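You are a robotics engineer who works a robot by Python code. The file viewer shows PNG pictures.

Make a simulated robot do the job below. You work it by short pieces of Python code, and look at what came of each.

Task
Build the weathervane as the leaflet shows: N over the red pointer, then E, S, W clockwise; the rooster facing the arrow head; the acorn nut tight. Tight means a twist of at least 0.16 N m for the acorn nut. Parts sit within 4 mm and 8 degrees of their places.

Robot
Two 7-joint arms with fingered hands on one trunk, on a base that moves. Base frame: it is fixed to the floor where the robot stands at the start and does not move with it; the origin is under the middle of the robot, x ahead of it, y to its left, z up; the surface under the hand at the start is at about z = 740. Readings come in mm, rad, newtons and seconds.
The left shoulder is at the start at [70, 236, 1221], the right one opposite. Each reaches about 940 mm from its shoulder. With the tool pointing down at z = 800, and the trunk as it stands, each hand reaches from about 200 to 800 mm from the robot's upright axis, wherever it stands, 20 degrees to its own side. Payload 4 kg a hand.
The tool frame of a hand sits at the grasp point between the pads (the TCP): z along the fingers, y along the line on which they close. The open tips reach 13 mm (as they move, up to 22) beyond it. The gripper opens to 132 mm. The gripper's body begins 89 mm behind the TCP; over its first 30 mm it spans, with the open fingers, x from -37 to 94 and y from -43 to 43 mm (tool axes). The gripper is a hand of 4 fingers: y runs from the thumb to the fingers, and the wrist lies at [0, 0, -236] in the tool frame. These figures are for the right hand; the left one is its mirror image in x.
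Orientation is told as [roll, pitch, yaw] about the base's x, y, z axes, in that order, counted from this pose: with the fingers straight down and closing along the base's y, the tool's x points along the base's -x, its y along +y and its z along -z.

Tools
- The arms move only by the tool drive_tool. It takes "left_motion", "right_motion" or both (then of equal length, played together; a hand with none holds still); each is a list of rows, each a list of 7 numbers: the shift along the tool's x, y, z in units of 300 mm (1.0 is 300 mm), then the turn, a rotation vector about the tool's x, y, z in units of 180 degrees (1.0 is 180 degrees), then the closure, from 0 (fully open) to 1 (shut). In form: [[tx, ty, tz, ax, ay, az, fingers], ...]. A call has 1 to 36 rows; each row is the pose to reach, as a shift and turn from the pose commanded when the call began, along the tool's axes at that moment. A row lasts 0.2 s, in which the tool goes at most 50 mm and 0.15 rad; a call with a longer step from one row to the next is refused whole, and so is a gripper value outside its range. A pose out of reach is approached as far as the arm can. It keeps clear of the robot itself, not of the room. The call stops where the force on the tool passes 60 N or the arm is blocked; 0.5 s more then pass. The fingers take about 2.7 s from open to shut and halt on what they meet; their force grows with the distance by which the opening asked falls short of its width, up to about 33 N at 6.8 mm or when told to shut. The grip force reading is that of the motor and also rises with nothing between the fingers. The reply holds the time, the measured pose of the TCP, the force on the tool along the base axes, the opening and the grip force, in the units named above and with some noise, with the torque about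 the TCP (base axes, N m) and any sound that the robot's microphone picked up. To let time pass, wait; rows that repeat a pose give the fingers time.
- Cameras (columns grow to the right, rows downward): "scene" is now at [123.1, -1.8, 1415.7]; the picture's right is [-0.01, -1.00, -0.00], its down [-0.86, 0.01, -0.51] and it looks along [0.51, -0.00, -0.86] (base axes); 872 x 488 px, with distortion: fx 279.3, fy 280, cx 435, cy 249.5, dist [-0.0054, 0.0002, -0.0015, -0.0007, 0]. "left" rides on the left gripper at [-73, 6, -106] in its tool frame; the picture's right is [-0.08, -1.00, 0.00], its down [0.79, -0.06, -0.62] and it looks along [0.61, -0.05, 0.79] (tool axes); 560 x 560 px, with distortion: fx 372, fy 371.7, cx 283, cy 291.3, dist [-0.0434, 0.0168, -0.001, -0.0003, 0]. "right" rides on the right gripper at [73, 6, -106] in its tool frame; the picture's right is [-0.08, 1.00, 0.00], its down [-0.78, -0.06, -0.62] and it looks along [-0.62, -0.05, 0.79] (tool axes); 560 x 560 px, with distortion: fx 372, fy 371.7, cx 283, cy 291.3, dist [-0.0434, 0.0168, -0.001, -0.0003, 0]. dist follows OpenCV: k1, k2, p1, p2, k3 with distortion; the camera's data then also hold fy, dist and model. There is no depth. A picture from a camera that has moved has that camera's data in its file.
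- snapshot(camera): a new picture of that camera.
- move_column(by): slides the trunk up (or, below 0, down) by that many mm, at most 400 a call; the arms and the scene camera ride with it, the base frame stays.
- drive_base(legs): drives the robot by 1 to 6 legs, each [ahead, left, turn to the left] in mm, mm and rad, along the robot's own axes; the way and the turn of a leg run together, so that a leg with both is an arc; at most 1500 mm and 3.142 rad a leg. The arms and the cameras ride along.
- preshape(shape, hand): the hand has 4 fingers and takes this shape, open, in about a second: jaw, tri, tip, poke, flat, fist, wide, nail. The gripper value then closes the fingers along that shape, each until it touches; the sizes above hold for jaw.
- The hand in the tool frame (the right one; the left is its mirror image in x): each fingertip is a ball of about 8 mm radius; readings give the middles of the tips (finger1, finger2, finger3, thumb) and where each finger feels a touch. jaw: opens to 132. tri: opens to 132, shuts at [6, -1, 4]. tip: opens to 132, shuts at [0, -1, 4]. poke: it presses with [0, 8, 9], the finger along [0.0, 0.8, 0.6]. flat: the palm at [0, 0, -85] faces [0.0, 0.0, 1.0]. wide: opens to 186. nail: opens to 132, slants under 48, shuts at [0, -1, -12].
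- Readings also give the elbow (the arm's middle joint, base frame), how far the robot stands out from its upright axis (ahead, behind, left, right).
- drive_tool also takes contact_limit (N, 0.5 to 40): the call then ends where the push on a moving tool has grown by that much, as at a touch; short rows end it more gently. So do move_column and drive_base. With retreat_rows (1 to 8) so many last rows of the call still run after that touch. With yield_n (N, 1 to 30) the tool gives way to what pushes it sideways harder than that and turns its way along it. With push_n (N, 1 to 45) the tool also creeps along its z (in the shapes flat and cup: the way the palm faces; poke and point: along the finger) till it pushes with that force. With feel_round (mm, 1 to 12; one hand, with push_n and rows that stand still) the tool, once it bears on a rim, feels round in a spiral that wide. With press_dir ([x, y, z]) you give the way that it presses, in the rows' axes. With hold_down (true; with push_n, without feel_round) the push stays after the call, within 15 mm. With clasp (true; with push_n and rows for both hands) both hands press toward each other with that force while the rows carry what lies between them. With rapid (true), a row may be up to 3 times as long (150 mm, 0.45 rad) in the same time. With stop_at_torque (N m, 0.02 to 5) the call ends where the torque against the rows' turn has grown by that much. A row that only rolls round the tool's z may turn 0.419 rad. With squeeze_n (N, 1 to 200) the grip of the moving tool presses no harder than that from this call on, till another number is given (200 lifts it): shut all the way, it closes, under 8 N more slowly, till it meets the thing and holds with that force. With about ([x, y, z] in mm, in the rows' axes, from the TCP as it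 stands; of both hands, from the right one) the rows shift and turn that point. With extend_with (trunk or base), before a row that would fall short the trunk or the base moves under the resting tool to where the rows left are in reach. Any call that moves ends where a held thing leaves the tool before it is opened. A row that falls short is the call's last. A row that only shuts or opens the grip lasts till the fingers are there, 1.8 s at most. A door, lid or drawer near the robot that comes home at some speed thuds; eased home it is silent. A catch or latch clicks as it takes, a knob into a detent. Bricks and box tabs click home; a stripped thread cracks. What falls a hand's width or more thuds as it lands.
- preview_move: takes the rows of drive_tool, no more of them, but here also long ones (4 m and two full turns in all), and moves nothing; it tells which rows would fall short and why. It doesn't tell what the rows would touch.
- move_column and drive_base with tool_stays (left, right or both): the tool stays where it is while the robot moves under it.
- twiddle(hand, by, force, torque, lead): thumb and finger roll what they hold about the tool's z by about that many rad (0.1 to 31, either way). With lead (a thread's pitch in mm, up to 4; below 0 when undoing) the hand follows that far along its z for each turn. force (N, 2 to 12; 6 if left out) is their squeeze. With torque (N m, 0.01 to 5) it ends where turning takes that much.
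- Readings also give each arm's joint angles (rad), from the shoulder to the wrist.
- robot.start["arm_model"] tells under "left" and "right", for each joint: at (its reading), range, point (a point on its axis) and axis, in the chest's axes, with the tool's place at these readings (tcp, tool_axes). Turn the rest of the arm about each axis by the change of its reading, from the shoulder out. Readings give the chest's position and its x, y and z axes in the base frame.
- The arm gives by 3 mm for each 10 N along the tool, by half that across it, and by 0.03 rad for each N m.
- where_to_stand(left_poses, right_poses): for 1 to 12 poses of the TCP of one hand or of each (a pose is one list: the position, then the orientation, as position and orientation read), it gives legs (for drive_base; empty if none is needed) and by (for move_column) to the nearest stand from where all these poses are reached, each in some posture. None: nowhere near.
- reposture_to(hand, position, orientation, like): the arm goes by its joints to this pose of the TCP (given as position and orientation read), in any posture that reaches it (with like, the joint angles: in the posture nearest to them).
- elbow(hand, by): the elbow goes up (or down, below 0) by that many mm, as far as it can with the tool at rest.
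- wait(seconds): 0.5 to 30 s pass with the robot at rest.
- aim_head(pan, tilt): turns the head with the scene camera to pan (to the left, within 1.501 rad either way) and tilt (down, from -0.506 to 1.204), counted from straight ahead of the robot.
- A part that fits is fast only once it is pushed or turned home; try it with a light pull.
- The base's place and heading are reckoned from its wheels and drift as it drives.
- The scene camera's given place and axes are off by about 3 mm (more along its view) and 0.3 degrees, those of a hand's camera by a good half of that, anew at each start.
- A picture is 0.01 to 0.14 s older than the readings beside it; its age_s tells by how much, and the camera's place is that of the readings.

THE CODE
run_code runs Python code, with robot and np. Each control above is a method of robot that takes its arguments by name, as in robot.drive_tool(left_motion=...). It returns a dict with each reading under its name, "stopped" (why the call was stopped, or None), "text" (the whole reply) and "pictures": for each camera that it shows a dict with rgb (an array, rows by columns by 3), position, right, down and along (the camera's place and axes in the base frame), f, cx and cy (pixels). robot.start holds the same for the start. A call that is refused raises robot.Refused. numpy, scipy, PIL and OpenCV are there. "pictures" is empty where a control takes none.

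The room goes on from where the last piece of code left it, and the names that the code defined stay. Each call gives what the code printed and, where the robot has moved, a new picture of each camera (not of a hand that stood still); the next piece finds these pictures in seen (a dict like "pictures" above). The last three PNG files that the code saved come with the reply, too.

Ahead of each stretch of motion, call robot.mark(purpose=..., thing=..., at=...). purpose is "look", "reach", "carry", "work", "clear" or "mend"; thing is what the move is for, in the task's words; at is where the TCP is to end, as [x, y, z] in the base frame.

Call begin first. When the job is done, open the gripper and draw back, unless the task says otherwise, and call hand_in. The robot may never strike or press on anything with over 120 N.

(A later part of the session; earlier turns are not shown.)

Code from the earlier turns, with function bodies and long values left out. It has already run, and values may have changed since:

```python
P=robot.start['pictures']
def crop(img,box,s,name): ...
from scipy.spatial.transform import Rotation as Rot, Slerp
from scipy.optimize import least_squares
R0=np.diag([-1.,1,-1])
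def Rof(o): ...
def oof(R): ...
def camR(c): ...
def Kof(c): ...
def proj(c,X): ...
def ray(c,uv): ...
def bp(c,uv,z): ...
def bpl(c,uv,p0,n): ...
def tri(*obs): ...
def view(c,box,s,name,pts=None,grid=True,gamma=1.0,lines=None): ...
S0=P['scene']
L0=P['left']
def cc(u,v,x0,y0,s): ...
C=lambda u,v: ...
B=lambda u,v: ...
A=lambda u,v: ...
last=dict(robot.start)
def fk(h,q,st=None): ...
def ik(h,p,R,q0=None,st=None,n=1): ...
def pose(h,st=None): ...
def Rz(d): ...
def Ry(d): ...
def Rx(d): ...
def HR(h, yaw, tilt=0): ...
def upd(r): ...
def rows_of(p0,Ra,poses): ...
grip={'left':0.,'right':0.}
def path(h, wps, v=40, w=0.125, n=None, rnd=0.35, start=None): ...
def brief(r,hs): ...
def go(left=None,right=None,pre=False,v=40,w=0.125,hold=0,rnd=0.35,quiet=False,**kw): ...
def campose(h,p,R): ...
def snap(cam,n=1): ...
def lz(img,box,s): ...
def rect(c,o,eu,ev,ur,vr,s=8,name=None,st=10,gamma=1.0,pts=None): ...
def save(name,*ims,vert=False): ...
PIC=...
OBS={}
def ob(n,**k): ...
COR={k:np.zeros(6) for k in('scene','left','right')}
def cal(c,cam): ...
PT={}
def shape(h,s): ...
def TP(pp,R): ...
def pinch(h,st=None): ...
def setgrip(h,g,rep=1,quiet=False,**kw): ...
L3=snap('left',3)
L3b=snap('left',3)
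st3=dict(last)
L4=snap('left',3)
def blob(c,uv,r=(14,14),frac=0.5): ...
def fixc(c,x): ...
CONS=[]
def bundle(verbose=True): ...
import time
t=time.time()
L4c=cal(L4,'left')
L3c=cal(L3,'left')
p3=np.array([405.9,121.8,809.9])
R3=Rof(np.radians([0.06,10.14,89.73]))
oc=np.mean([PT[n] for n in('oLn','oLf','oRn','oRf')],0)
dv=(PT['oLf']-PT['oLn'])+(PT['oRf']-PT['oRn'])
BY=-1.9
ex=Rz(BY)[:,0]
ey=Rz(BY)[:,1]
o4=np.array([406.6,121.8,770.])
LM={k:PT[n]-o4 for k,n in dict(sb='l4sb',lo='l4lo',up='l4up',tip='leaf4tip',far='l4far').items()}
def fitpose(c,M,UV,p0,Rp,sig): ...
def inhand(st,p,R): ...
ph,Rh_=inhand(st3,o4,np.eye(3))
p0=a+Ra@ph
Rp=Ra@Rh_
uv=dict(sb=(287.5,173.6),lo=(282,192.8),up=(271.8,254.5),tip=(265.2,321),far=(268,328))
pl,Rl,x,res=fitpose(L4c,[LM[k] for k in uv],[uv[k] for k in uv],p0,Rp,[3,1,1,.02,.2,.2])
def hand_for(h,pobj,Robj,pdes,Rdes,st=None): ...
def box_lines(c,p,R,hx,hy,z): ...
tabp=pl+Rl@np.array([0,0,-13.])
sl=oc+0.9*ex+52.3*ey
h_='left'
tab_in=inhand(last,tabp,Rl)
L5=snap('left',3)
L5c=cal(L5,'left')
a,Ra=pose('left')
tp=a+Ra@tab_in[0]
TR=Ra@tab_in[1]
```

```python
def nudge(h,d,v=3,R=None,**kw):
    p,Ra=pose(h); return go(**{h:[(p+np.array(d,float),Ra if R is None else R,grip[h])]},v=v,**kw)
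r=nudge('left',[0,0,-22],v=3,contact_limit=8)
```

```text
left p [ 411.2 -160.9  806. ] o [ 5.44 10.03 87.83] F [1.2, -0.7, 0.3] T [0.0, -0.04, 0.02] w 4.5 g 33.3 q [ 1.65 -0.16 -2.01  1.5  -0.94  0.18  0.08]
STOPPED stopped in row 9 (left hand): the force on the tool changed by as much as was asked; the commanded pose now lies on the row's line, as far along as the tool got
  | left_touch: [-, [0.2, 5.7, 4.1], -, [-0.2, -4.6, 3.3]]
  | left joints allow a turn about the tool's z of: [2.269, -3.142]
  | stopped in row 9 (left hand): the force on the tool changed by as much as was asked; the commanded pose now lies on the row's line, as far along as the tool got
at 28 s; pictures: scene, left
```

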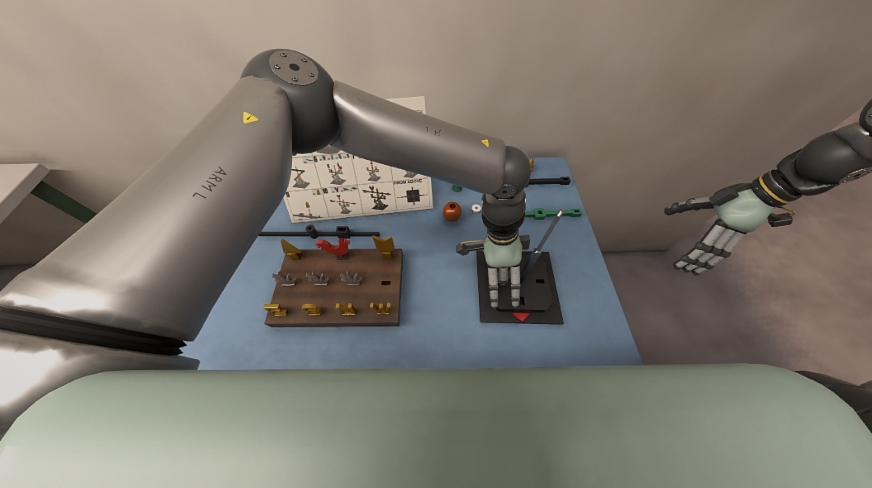

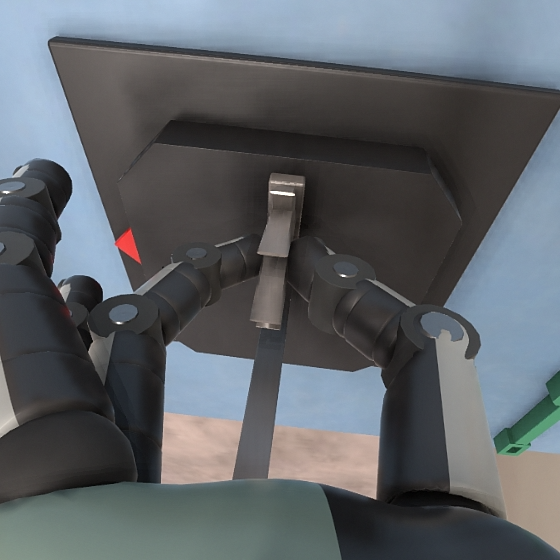

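```python
robot.mark(purpose='work',thing='leaf',at=list(pose('left')[0]))
r=nudge('left',[0,0,-4],v=1.5,hold=2,contact_limit=18)
L6=snap('left',3);L6c=cal(L6,'left')
save('a.png',view(L6,(250,150,330,260),8,None,gamma=0.6,lines=[box_lines(L6c,sl,Rz(-2),7,16,0)]))
```

```text
left p [ 411.4 -160.9  805.5] o [ 5.33 10.08 87.83] F [-0.6, 0.9, 9.4] T [0.01, 0.04, -0.03] w 4.5 g 32.7 q [ 1.65 -0.16 -2.01  1.5  -0.94  0.18  0.08]
  | left_touch: [-, [0.2, 5.9, 4.0], -, [-0.4, -5.0, 2.7]]
  | left joints allow a turn about the tool's z of: [2.269, -3.142]
at 30 s; pictures: scene, a.png
```

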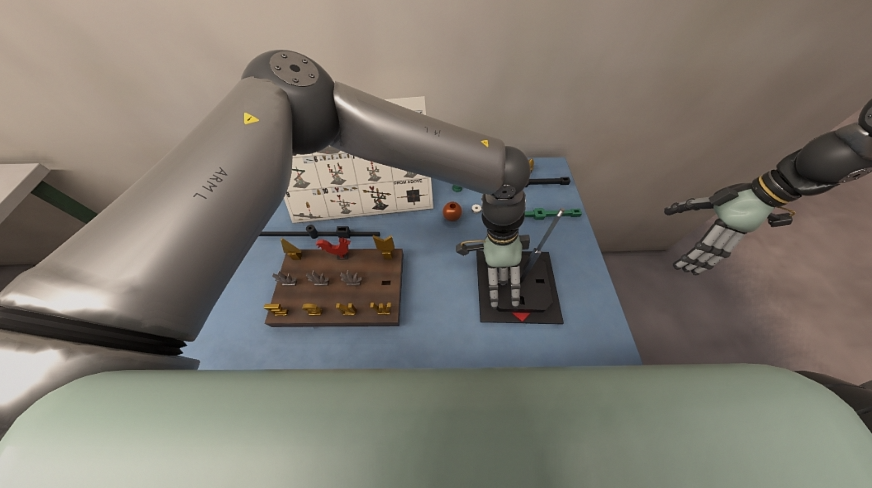

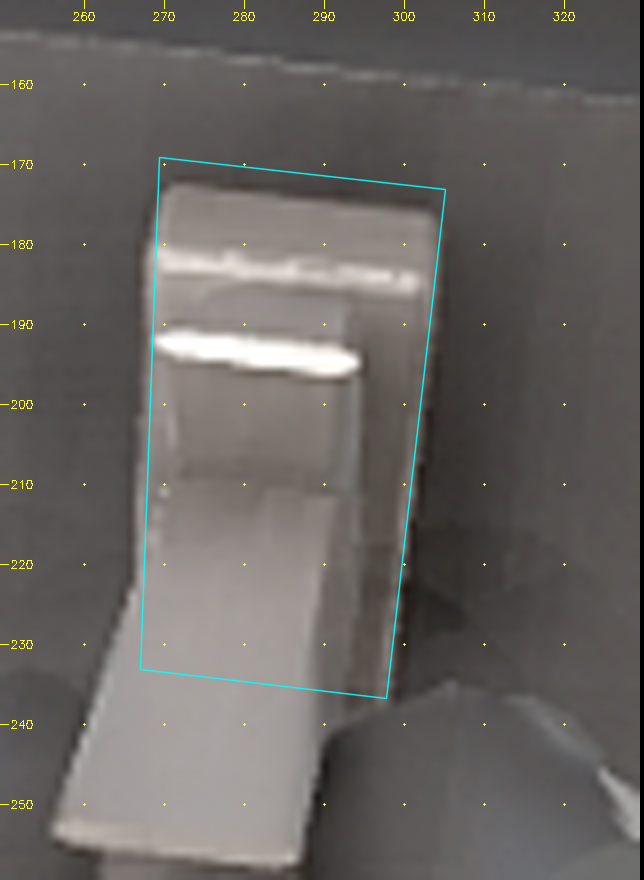

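```python
r=nudge('left',[0,0,-4],v=1.5,hold=2)
L7=snap('left',3)
r=nudge('left',[0,0,10.5],v=3,hold=2)
L8=snap('left',3)
save('a.png',view(L7,(250,150,330,260),8,None,gamma=0.6),view(L8,(250,150,330,260),8,None,gamma=0.6))
```

```text
left p [ 412.3 -161.7  804.6] o [ 5.33 10.08 87.83] F [-1.6, 2.4, 16.6] T [0.03, 0.06, 0.0] w 4.7 g 32.9 q [ 1.64 -0.16 -2.02  1.5  -0.93  0.18  0.08]
  | left_touch: [-, [-0.2, 6.2, 4.2], -, [-0.9, -4.5, 3.5]]
  | left joints allow a turn about the tool's z of: [2.269, -3.142]
left p [ 413.5 -161.8  808.3] o [ 5.33  9.8  87.89] F [0.4, -1.1, -0.1] T [0.04, 0.0, 0.05] w 4.4 g 33.0 q [ 1.65 -0.16 -2.01  1.51 -0.94  0.18  0.08]
  | left_touch: [-, [0.1, 6.5, 4.2], -, [0.8, -3.8, 2.9]]
  | left joints allow a turn about the tool's z of: [2.269, -3.142]
at 33 s; pictures: scene, a.png
```

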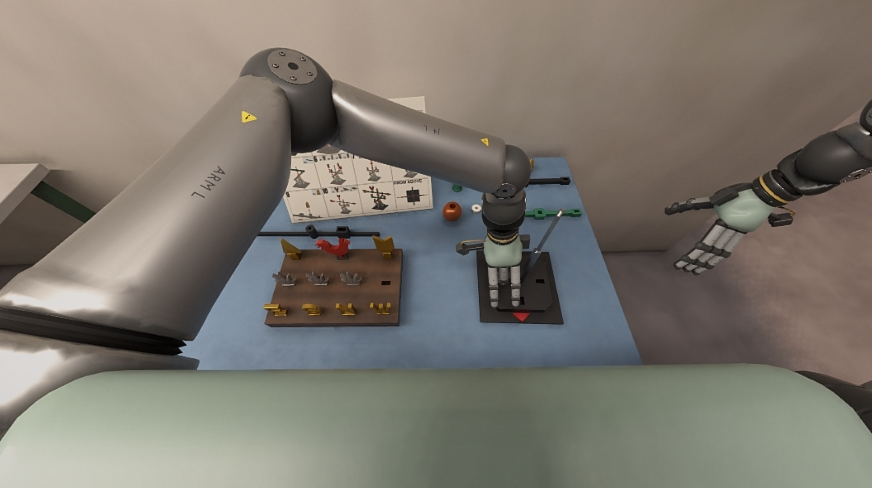

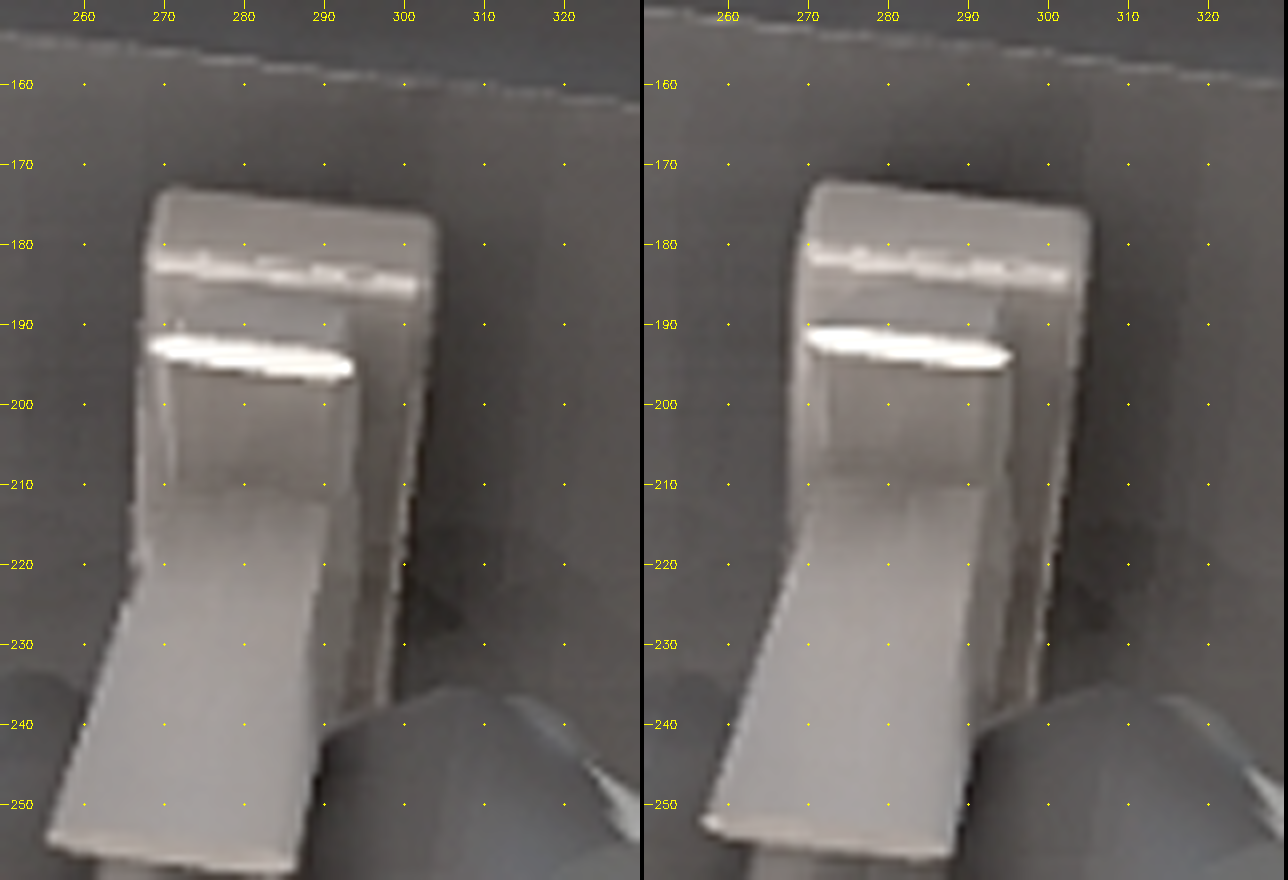

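```python
def HP(h,yaw,tilt=0,roll=5.4): return Rz(yaw)@Ry(tilt if h=='left' else -tilt)@Rx(roll)@R0
ROD=np.array([409.6,-212.4])
def seg(a,b,r,st=6):
    a=np.array(a,float);b=np.array(b,float);n=max(2,int(np.linalg.norm(b-a)/st)+1)
    return [np.r_[a+(b-a)*t,r] for t in np.linspace(0,1,n)]
def handpts(h,g=1.0,sh='tip',spare=(102,-12)):
    s=1 if h=='right' else -1; y=8+66*(1-g); o=[]
    def fing(x,y):
        k=max(y+22,52); return seg([x,y,5],[x,y+13,-14],9)+seg([x,y+13,-14],[x,k,-42],11)+seg([x,k,-42],[x,30,-95],12)
    o+=fing(0,y)
    for x in(23,-23):
        if sh=='tip': o+=seg([x,spare[0],spare[1]],[x,32,-95],11)+seg([x,78,4],[x,70,-45],10)
        else: o+=fing(x,y)
    k=max(y+20,50); o+=seg([0,-y-2,4],[0,-y-14,-14],10)+seg([0,-y-14,-14],[0,-k,-40],13)+seg([0,-k,-40],[0,-32,-95],14)
    for z in(-105,-120):
        for x in(-18,18):
            for yy in(-22,0,22): o.append(np.r_[x,yy,z,23])
    o+=seg([0,0,-135],[0,0,-290],42,12)
    o+=seg([s*45,6,-115],[s*78,6,-108],19)
    return np.array(o)
OBST={}
OBST['rod']=np.array(seg([*ROD,770],[*ROD,922],8.5)+seg([*ROD,922],[*ROD,1056],4.5))
def plate(c,d,hw,z0,z1,r=5):
    o=[]
    for t in np.linspace(-hw+r,hw-r,max(2,int(hw/3))): o+=seg([c[0]+d[0]*t,c[1]+d[1]*t,z0],[c[0]+d[0]*t,c[1]+d[1]*t,z1-r],r)
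    return np.array(o)
for n,y in dict(W=121.5,N=202.5,S=283.5,E=364.5).items(): OBST[n]=plate((332,y),(0,1),22,775,821)
OBST['tail']=plate((482,121),(0,1),24,775,870);OBST['rooster']=plate((482,245),(0,1),42,775,865);OBST['head']=plate((482,364),(0,1),22,775,865)
for n,y in dict(l3=202.5,l2=283.5,l1=364.5).items(): OBST[n]=plate((407,y),(0,1),24,775,834)
OBST['leafL']=plate(ROD+52*ey[:2],ey,24,770,830)
def clear(h,poses,sh='tip',skip=(),extra=None):
    out={}
    for i,(p,R,g) in enumerate(poses):
        H=handpts(h,g,sh)
        if extra is not None: H=np.vstack([H,extra])
        X=p+H[:,:3]@R.T
        d=(X[:,2]-H[:,3]).min()-740
        if d<out.get('table',(1e9,))[0]: out['table']=(round(d),i)
        for n,O in OBST.items():
            if n in skip: continue
            d=(np.linalg.norm(X[:,None]-O[None,:,:3],axis=2)-H[:,3][:,None]-O[None,:,3]).min()
            if d<out.get(n,(1e9,))[0]: out[n]=(round(d),i)
    return {k:v for k,v in out.items() if v[0]<25}
def chk(h,wps,sh='tip',skip=(),extra=None,**k):
    c=clear(h,path(h,wps,v=10,w=0.04),sh,skip,extra); print('clear',c); return c
p,R=pose('left')
r=go(left=[(p+[-1.8,0.7,-3],R,1)],v=2,contact_limit=4)
robot.mark(purpose='clear',thing='leaf',at=list(p+[0,20,60]))
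setgrip('left',0.78)
p,R=pose('left'); Rg=HP('left',90,10); g3=np.array([406.6,202.5,806])
W=[(p+[0,10,60],R,0.78),(p+[0,90,85],R,0.78),(TP(g3+[0,-60,90],Rg),Rg,0.78),(TP(g3+[0,0,50],Rg),Rg,0.78)]
chk('left',W)
```

```text
left p [ 411.8 -161.9  806.2] o [ 5.33  9.91 87.95] F [2.5, 0.1, 2.8] T [0.0, -0.08, -0.03] w 4.5 g 33.8 q [ 1.65 -0.16 -2.01  1.51 -0.94  0.18  0.09]
  | left_touch: [-, [-0.5, 6.1, 3.8], -, [0.1, -3.8, 3.2]]
  | left joints allow a turn about the tool's z of: [2.269, -3.142]
left p [ 411.3 -160.8  804.5] o [ 5.44  9.91 87.95] F [-0.4, -0.5, 0.9] T [-0.01, 0.03, 0.0] w 29.3 g 0.0 q [ 1.65 -0.16 -2.01  1.51 -0.94  0.18  0.09]
  | left joints allow a turn about the tool's z of: [2.269, -3.142]
[[-23.4, 101.1, -10.6], [0.0, 22.8, 5.0], [23.0, 98.9, -9.4], [-0.3, -23.7, 2.9]]
clear {'rod': (22, 0), 'rooster': (20, 44), 'l3': (19, 44), 'leafL': (9, 2)}
at 36 s; pictures: scene, left
```

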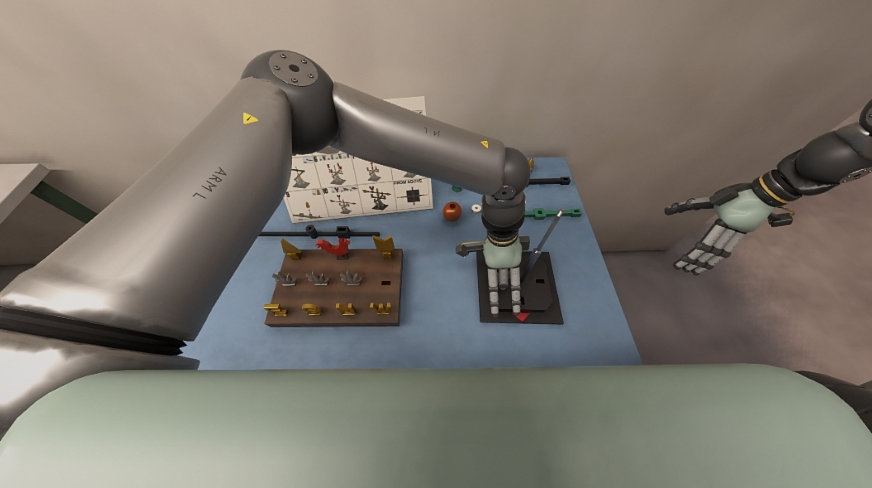

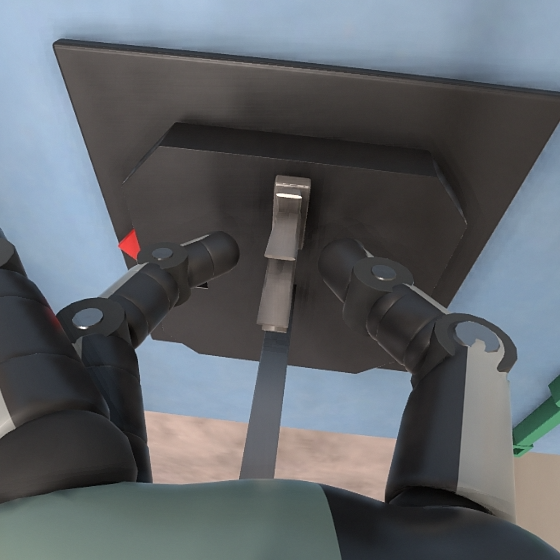

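```python
def toolcam(h):
    c=cal(P[h],h); p0,Ra=pose(h,robot.start); d=dict(c); d['position']=Ra.T@(c['position']-p0)
    for k in('right','down','along'): d[k]=Ra.T@c[k]
    return d
TC=toolcam('left')
for nm,uv,x in[('th knuckle open',(475,333),-13),('outer',(515,345),-13),('th dip',(382,272),-11),('th knuckle shut',(440,325),-13),('outer',(480,340),-13),('f pip open',(87,318),-10),('outer',(55,325),-10)]:
    print(nm,bpl(TC,uv,[x,0,0],[1,0,0]))
L0c=cal(L0,'left');S0c=cal(S0,'scene')
print('comb',tri((L0c,(89.5,127)),(S0c,B(765,185))))
save('a.png',rect(L0c,[487,0,0],[0,-1,0],[0,0,1],(-300,-190),(760,890),6),rect(S0c,[477,0,0],[0,-1,0],[0,0,1],(-300,-190),(760,890),6))
robot.mark(purpose='reach',thing='leaf',at=list(TP(g3,Rg)))
W[-1]=(W[-1][0],Rg,0.84)
r=go(left=W,v=38)
L9=snap('left',3);PIC['L9']=('left',L9)
```

```text
th knuckle open [-13.   -47.91 -45.87]
outer [-13.   -56.81 -49.45]
th dip [-11.   -30.17 -18.29]
th knuckle shut [-13.   -39.48 -43.58]
outer [-13.   -48.19 -48.32]
f pip open [-10.    48.93 -45.3 ]
outer [-10.    55.32 -48.39]
comb (array([482.9 , 205.88, 847.24]), [0.7, 0.2])
left p [403.8 203.6 859.2] o [ 5.5  10.2  90.36] F [0.7, 0.2, 0.3] T [0.0, -0.01, 0.01] w 20.0 g 0.1 q [ 1.9   0.88 -2.19  2.16 -1.02  0.13 -0.35]
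  | left joints allow a turn about the tool's z of: [2.618, -3.316]
at 39 s; pictures: scene, left, a.png
```

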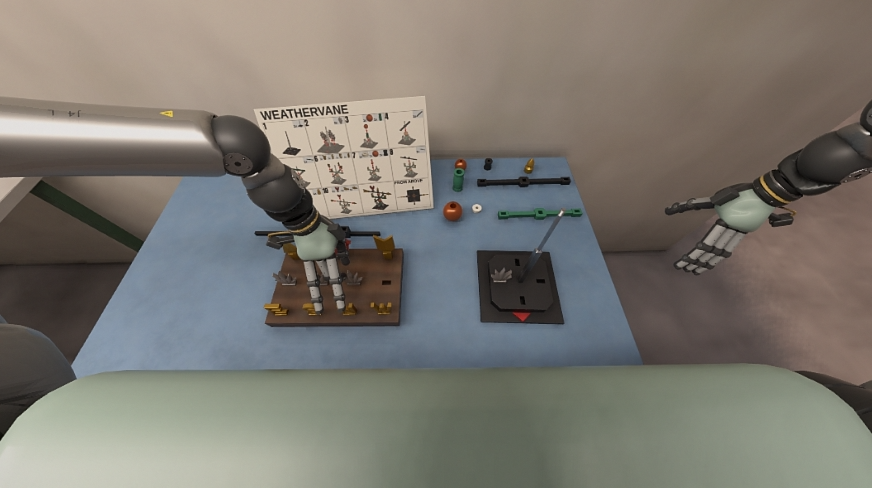

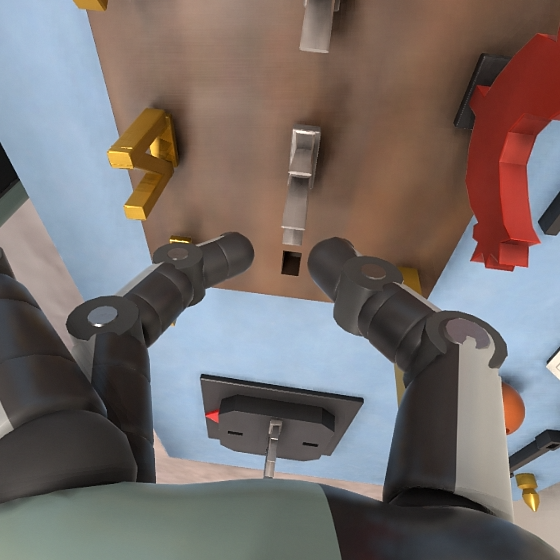

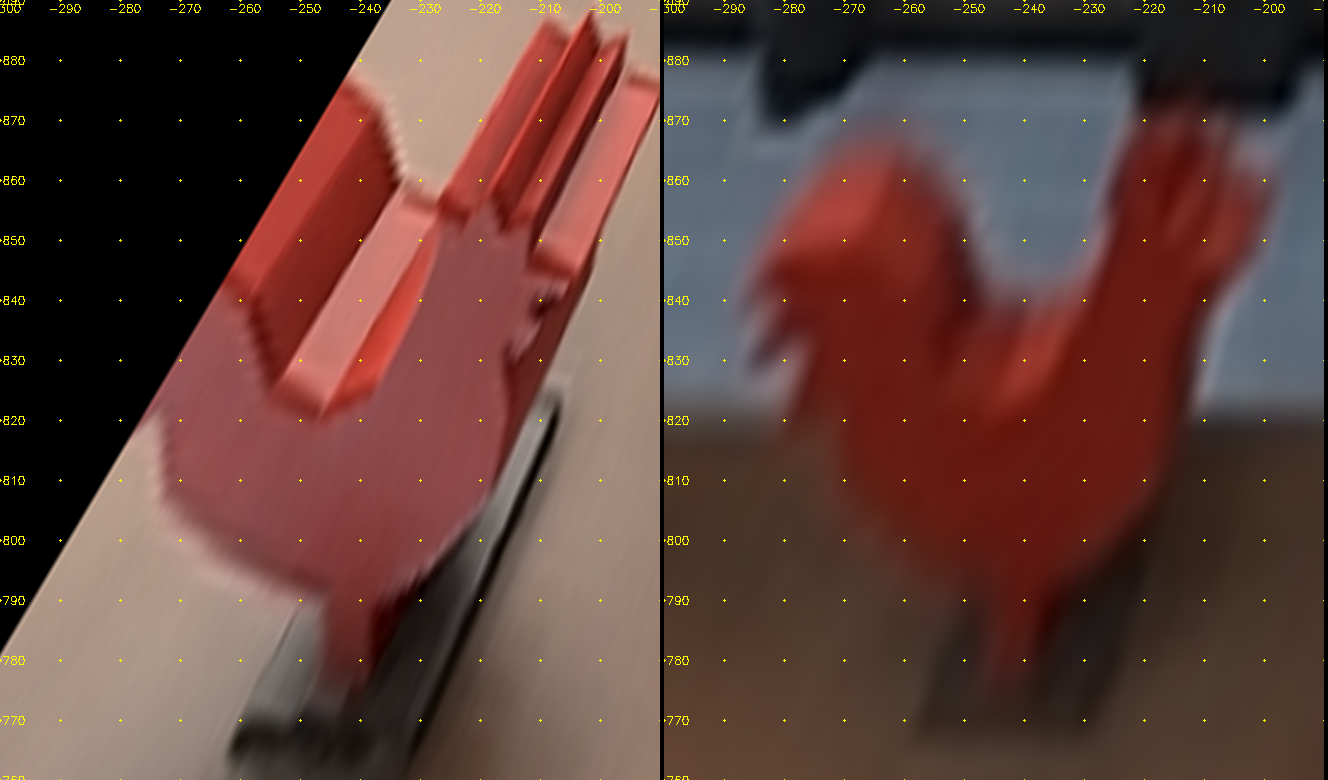

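```python
L9c=cal(L9,'left')
LMA=np.array([LM[k] for k in('sb','lo','up','tip','far')])
pts=proj(L9c,np.array([406.6,202.5,770])+LMA); print(pts)
save('a.png',view(L9,(270,115,335,285),6,None,pts=pts,gamma=0.7),view(L9,(100,100,190,230),7,None))
view(L9,(195,365,370,480),7,'b.png',gamma=0.6)
```

```text
[[306.44 120.36]
 [305.   127.71]
 [299.11 168.37]
 [292.56 223.42]
 [291.43 239.93]]
at 39 s; pictures: a.png, b.png
```

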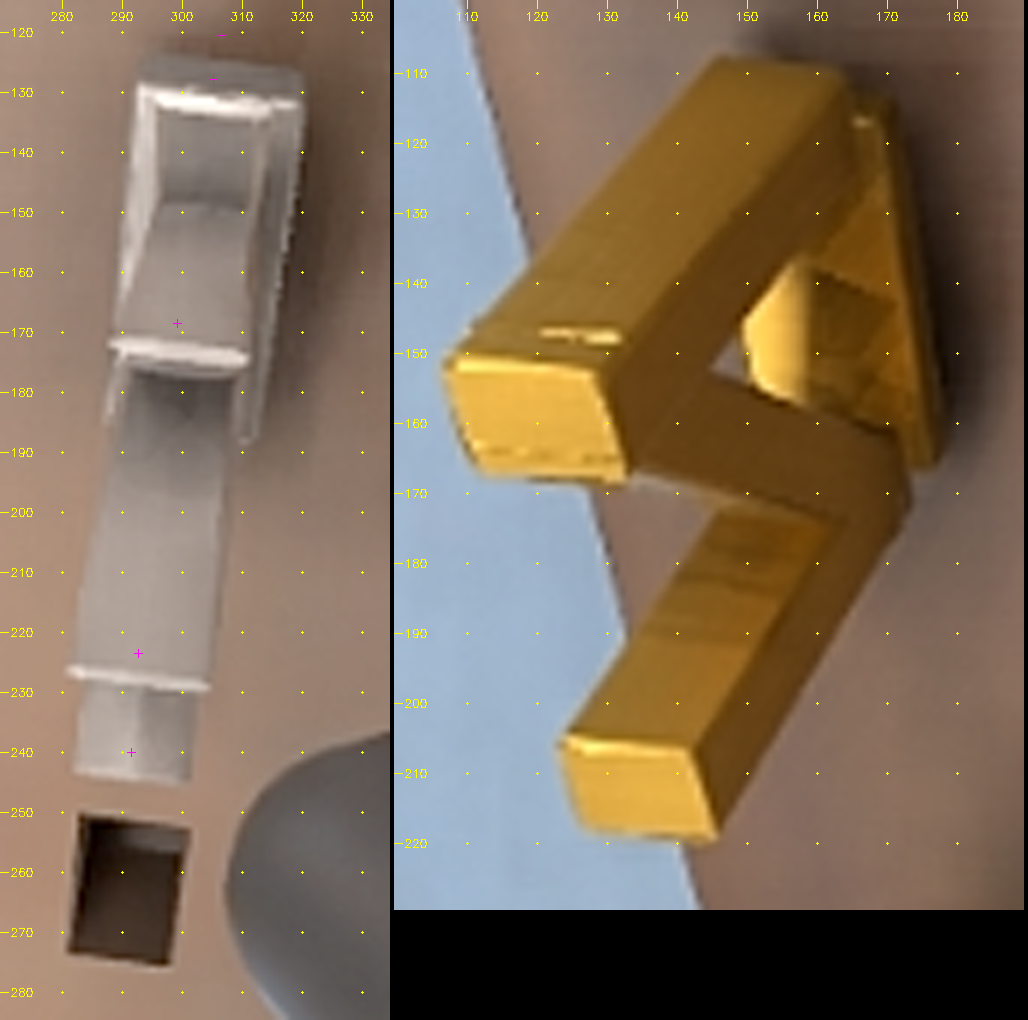

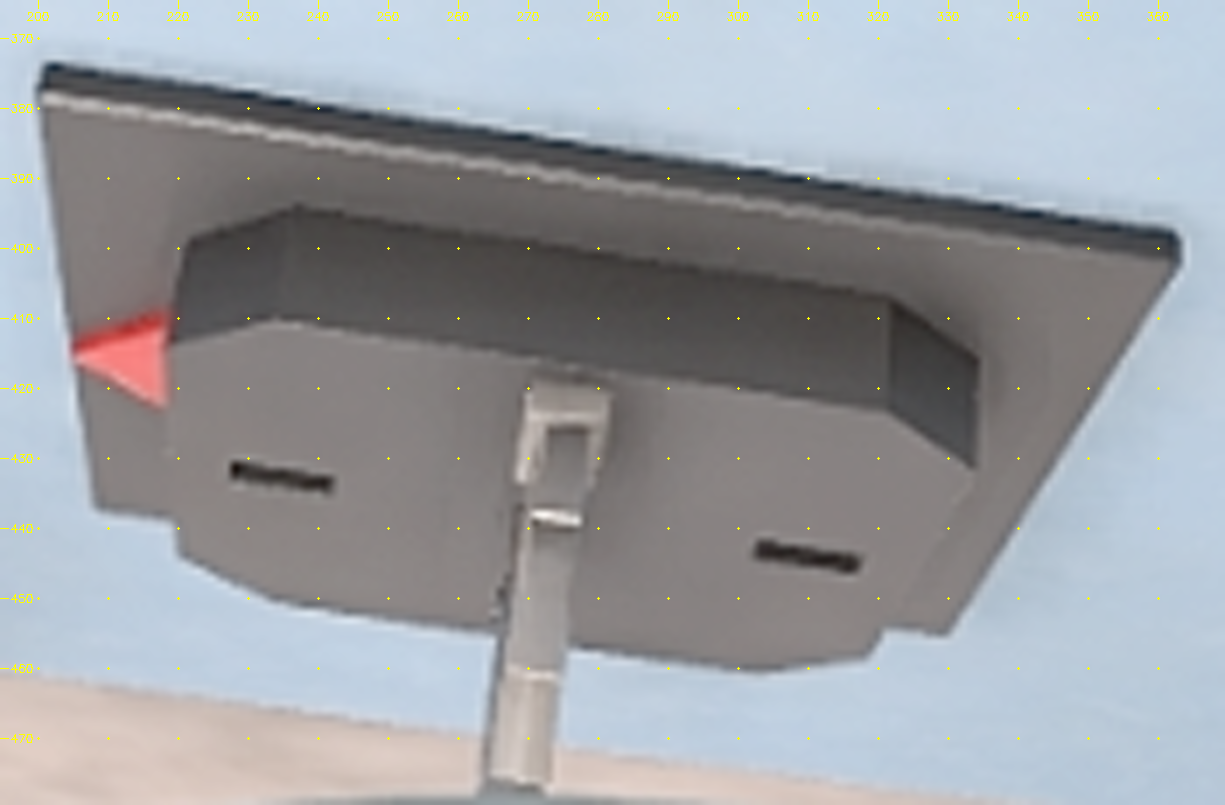

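```python
o3,_,x,res=fitpose(L9c,LMA,[(306.3,124.9),(305,132),(299.3,173.4),(292.7,227.6),(291.7,244.3)],np.array([406.6,202.5,770]),np.eye(3),[5,5,.1,.002,.002,.002]); print(o3,res.ravel())
print('rack slot',np.mean([bp(L9c,u,770.3) for u in[(283,250.3),(301.5,252.8),(298,275.6),(280.7,273.3)]],0))
g3=o3+[0,0,35]
r=go(left=[(TP(g3+[0,0,25],Rg),Rg,0.84),(TP(g3,Rg),Rg,0.84)],v=12,contact_limit=5)
print(pinch('left')-g3)
L10=snap('left',2);st10=dict(last)
pts=proj(cal(L10,'left'),o3+LMA); print(pts)
a=view(L10,(220,160,350,335),6,'a.png',pts=pts,gamma=0.7)
```

```text
[406.84 200.35 770.02] [ 0.14 -0.1   0.03  0.66 -0.08 -0.05  0.04  0.05 -0.1  -0.79]
rack slot [406.55 118.65 770.3 ]
left p [406.1 200.  809.1] o [ 5.16 10.03 89.67] F [-0.6, 0.5, -0.5] T [-0.04, 0.02, -0.02] w 20.6 g 0.0 q [ 1.74  0.85 -2.16  2.09 -0.99  0.03 -0.41]
  | left joints allow a turn about the tool's z of: [2.618, -3.491]
[ 0.03 -1.61 -0.46]
[[291.65 175.84]
 [287.69 194.25]
 [278.66 255.05]
 [271.9  321.57]
 [273.7  327.52]]
at 41 s; pictures: scene, left, a.png
```

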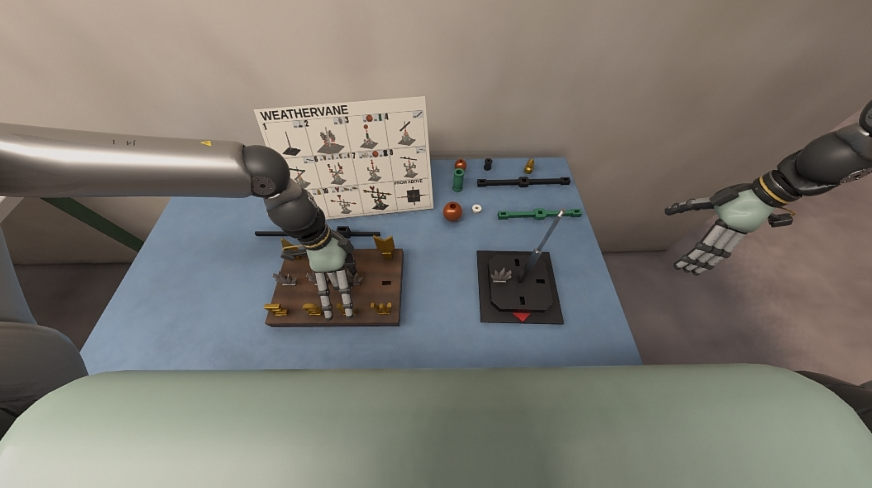

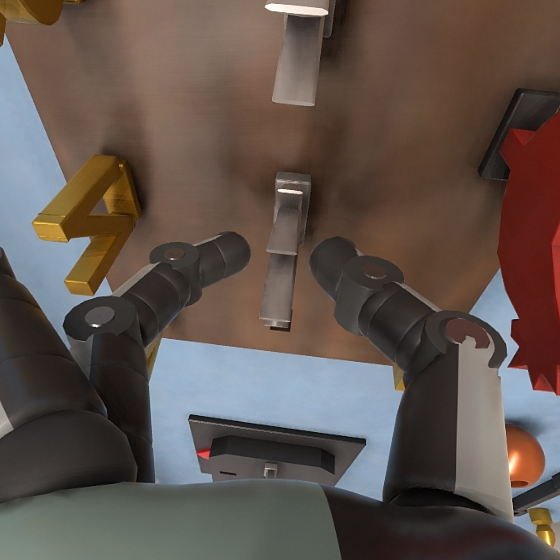

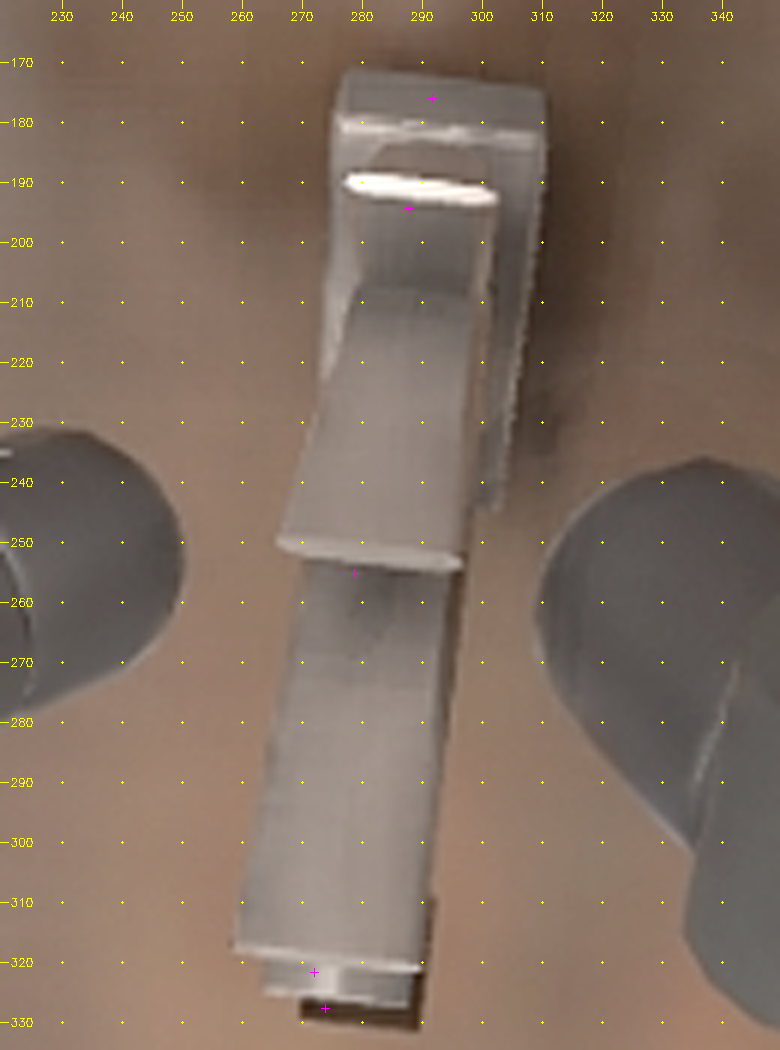

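```python
PIN=np.array([0,1.2,4.2])
p,R=pose('left')
r=go(left=[(p+[2.4,0,0],R,0.88)],quiet=True)
r=setgrip('left',1.0)
p,R=pose('left')
Rh=HP('left',178,10); tgt=np.r_[ROD-52.2*ex[:2],769.7+47.5+12]
robot.mark(purpose='carry',thing='leaf',at=list(TP(tgt,Rh)))
r=go(left=[(p+[0,0,22],R,1)],v=12,quiet=True); brief(r,['left'])
leafpts=np.array([[a,1.2,z,5] for a in(-22,-10,0,10,22) for z in(-20,0,20,35)]+[[a,1.2,50,5] for a in(-14,0)])
W=[(p+[0,-15,88],R,1),(np.array([365,10,900]),HP('left',130,10),1),(TP(tgt+[-18,75,62],Rh),Rh,1),(TP(tgt+[-5,8,40],Rh),Rh,1),(TP(tgt,Rh),Rh,1)]
c=chk('left',W,skip=('l3',),extra=leafpts)
r=go(left=W,pre=True)
```

```text
left p [408.2 199.7 809. ] o [ 5.16 10.03 89.67] F [0.1, 0.1, 0.0] T [-0.01, 0.03, 0.0] w 10.2 g 32.4 q [ 1.74  0.85 -2.16  2.08 -0.99  0.03 -0.42]
  | left_touch: [-, [0.3, 4.0, 2.4], -, [-0.1, -5.9, 1.8]]
  | left joints allow a turn about the tool's z of: [2.618, -3.491]
[[-22.9, 91.6, -2.3], [0.0, 9.4, 3.1], [23.9, 88.9, -0.7], [-0.1, -12.2, 2.4]]
left p [409.5 200.8 830.9] o [ 5.16 10.03 89.67] F [0.4, -0.5, -0.6] T [-0.04, -0.03, 0.0] w 10.4 g 33.3 q [ 1.78  0.87 -2.14  2.11 -1.03  0.07 -0.4 ]
  | left_touch: [-, [0.1, 4.0, 3.2], -, [0.4, -5.8, 1.8]]
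  | left joints allow a turn about the tool's z of: [2.618, -3.491]
clear {'rod': (12, 57), 'N': (4, 0), 'rooster': (3, 0)}
19 rows: every row is in reach
left fingertips at the last pose, as now bent (base frame): [[331.0, -287.0, 834.0], [357.0, -218.0, 831.0], [376.0, -294.0, 843.0], [358.0, -197.0, 830.0]]
at 45 s; pictures: scene, left
```

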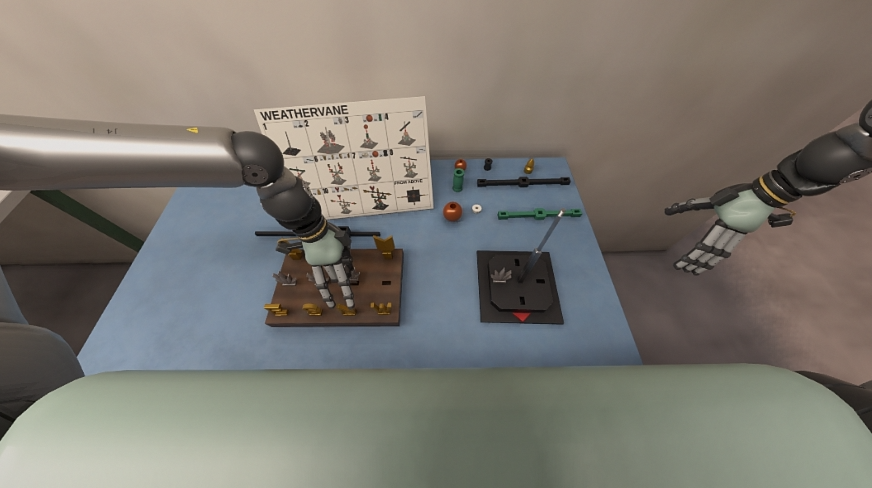

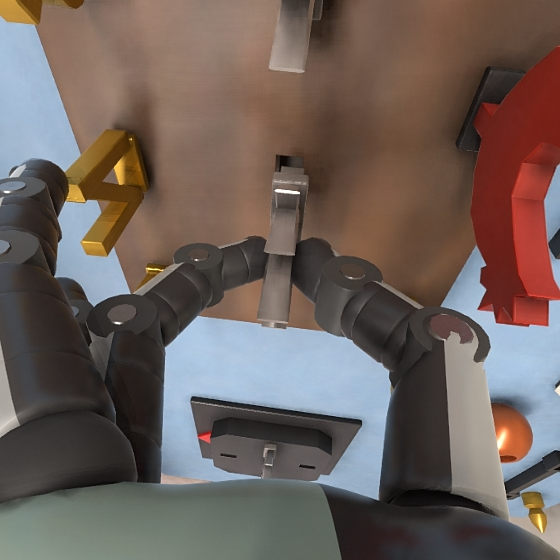

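```python
r=go(left=W,v=38)
L11=snap('left',3);L11c=cal(L11,'left');R11=snap('right',3);R11c=cal(R11,'right')
save('a.png',view(L11,(250,130,330,335),6,None,gamma=0.6),view(R11,(390,315,470,440),8,None,gamma=0.7))
rect(L11c,oc,ey,-ex,(-80,80),(-20,80),8,'b.png',gamma=0.6,st=5)
```

```text
left p [ 357.1 -208.4  831.7] o [  5.56  10.14 178.08] F [1.2, 0.6, -1.5] T [0.0, -0.02, -0.03] w 10.3 g 32.8 q [ 1.7  -0.39 -1.92  1.62 -1.15 -0.1   1.96]
  | left_touch: [-, [0.4, 3.8, 3.4], -, [-0.3, -5.6, 1.9]]
  | left joints allow a turn about the tool's z of: [4.887, -1.047]
at 49 s; pictures: scene, left, a.png, b.png
```

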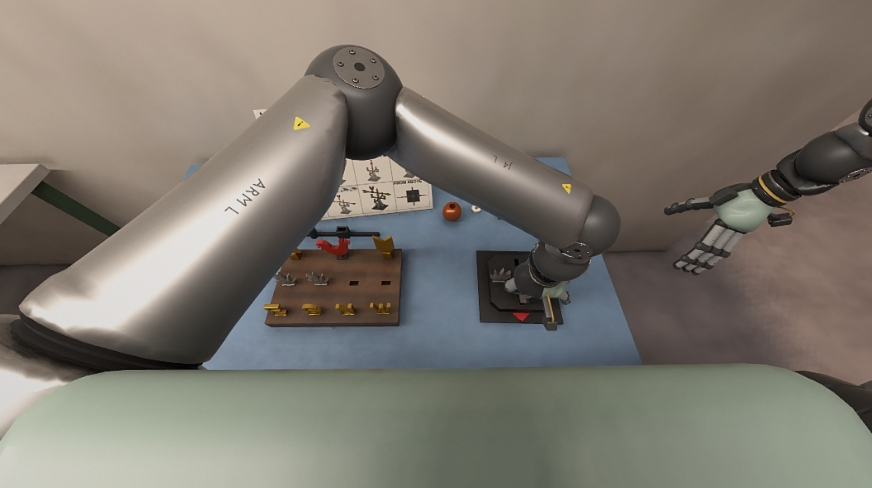

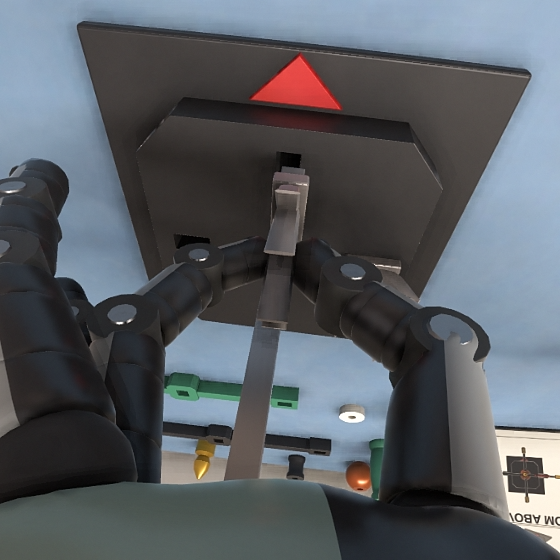

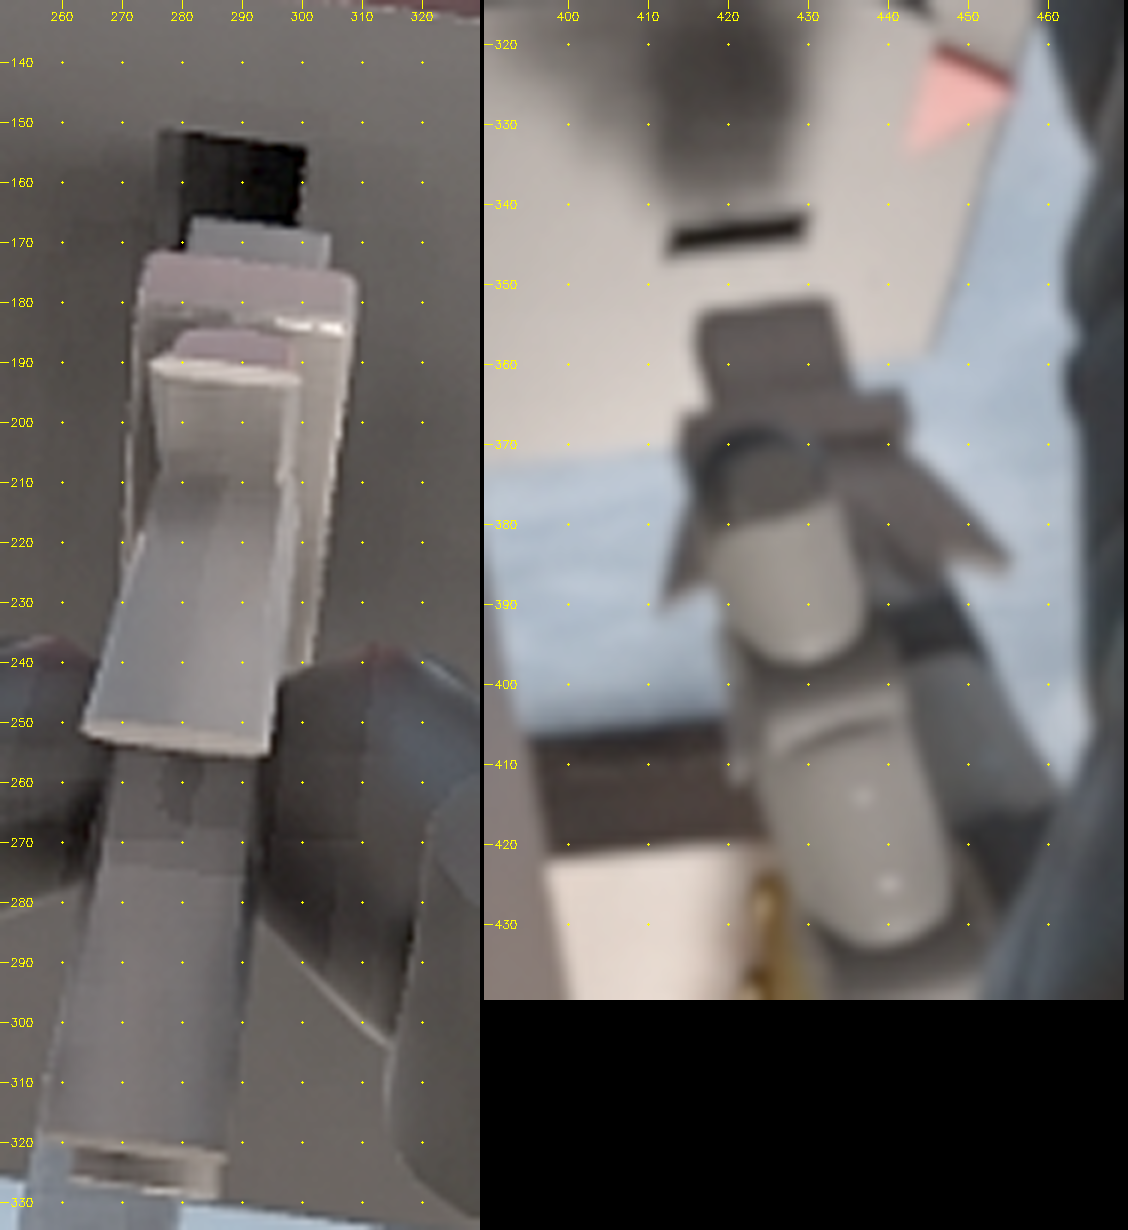

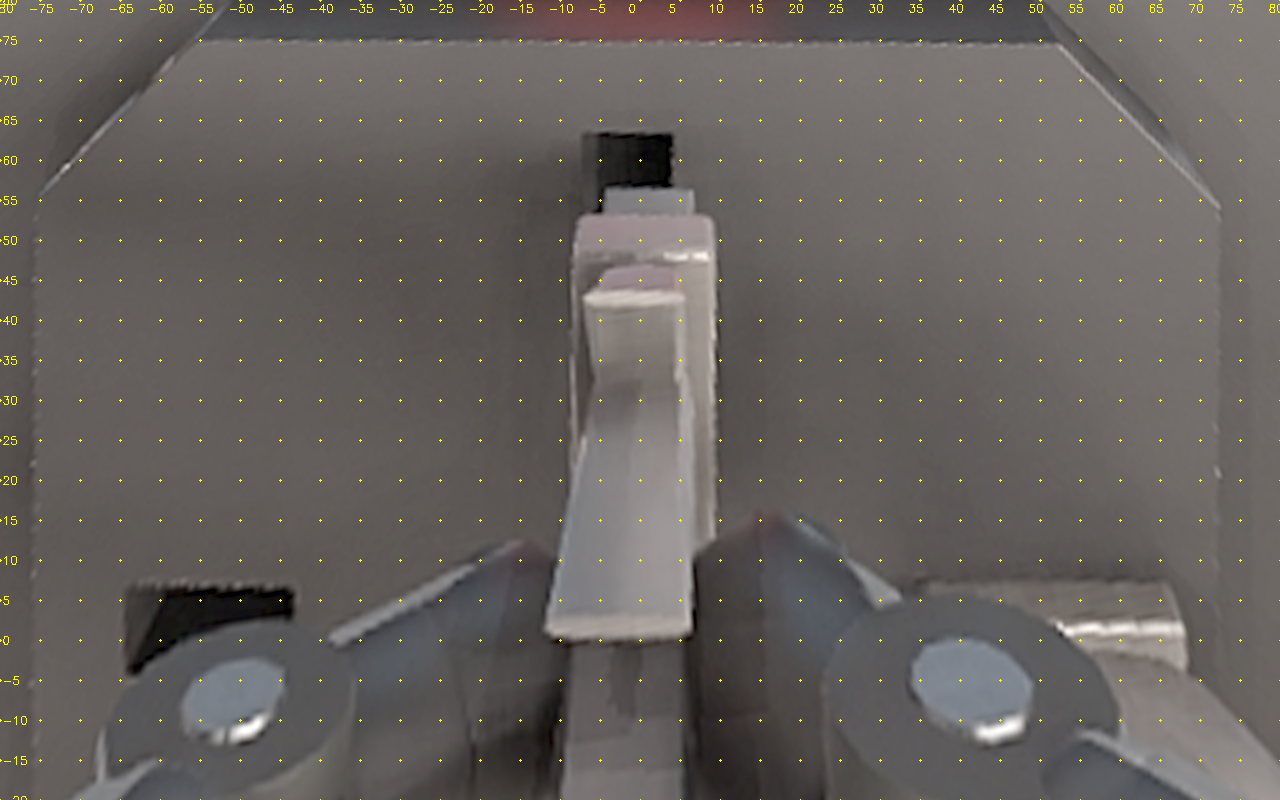

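```python
def camtool(c,st,h):
    a,Ra=pose(h,st); return Ra.T@(c['position']-a),np.degrees(Rot.from_matrix(Ra.T@camR(c)).as_euler('xyz'))
print(camtool(L0,robot.start,'left'),camtool(L3b,st3,'left'),camtool(L10,st10,'left'),camtool(L11,last,'left'),sep='\n')
h_='left'
def leaf_fit(c,uvs,h='left'):
    a,Ra=pose(h); p0=a+Ra@LEAF_IN[0]; Rp=Ra@LEAF_IN[1]
    M=np.vstack([[0,10,-12.8],LMA])
    pl,Rl,x,res=fitpose(c,M,uvs,p0,Rp,[3,1,1,.01,.2,.2])
    print('leaf',pl,Rot.from_matrix(Rl).as_euler('xyz',degrees=True),x[:3],np.degrees(x[3:]),res.ravel()); return pl,Rl
LEAF_IN=(tab_in[0]+tab_in[1]@np.array([0,0,13.]),tab_in[1])
pl,Rl=leaf_fit(L11c,[(293,167.1),(291.5,173.2),(287.4,191.6),(279,253.5),(272.2,321),(274,328.3)])
print(Rot.from_matrix(Rz(88).T@Rl).as_euler('xyz',degrees=True))
sl=oc-52.9*ex-1.4*ey
print('tab',pl+Rl@np.array([0,0,-13]),'slot',sl)
```

```text
(array([ -71.79,    6.72, -106.85]), array([-38.15,   0.11, -94.36]))
(array([ -73.27,    5.24, -105.26]), array([-38.17,  -0.07, -94.43]))
(array([ -73.37,    5.58, -106.02]), array([-38.02,   0.07, -94.59]))
(array([ -72.61,    6.02, -108.  ]), array([-37.87,   0.07, -94.42]))
leaf [ 355.25 -208.66  795.85] [-0.2   0.87 88.19] [1.04 1.03 1.51] [-0.17  0.72  0.11] [ 0.43 -0.07 -0.54  0.42  0.06  0.14 -0.02 -0.2   0.19  0.33 -0.11 -0.69]
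[-0.2   0.87  0.19]
tab [ 355.29 -208.86  782.85] slot [ 356.19 -212.19  769.71]
at 49 s; pictures: none, as the robot has not moved
```

```python
a,Ra=hand_for('left',pl+Rl@np.array([0,0,-13]),Rl,sl+[0,0,3.3],Rz(88.0)); print(a,np.degrees(oof(Ra)))
r=go(left=[(a,Ra,1)],v=5,w=0.04,contact_limit=3)
L12=snap('left',3);R12=snap('right',3)
save('a.png',view(L12,(260,150,325,210),12,None,gamma=0.6),view(R12,(400,325,450,375),12,None,gamma=0.7))
```

```text
[ 358.15 -212.48  821.86] [  4.67   9.94 177.73]
left p [ 358.6 -212.1  824.2] o [  4.41   9.91 177.9 ] F [-0.4, 0.8, -0.6] T [0.01, -0.05, 0.01] w 10.2 g 33.3 q [ 1.61 -0.41 -1.9   1.54 -1.21 -0.14  1.91]
  | left_touch: [-, [-0.5, 4.4, 3.0], -, [-0.9, -5.5, 2.3]]
  | left joints allow a turn about the tool's z of: [4.887, -1.222]
at 50 s; pictures: scene, left, a.png
```

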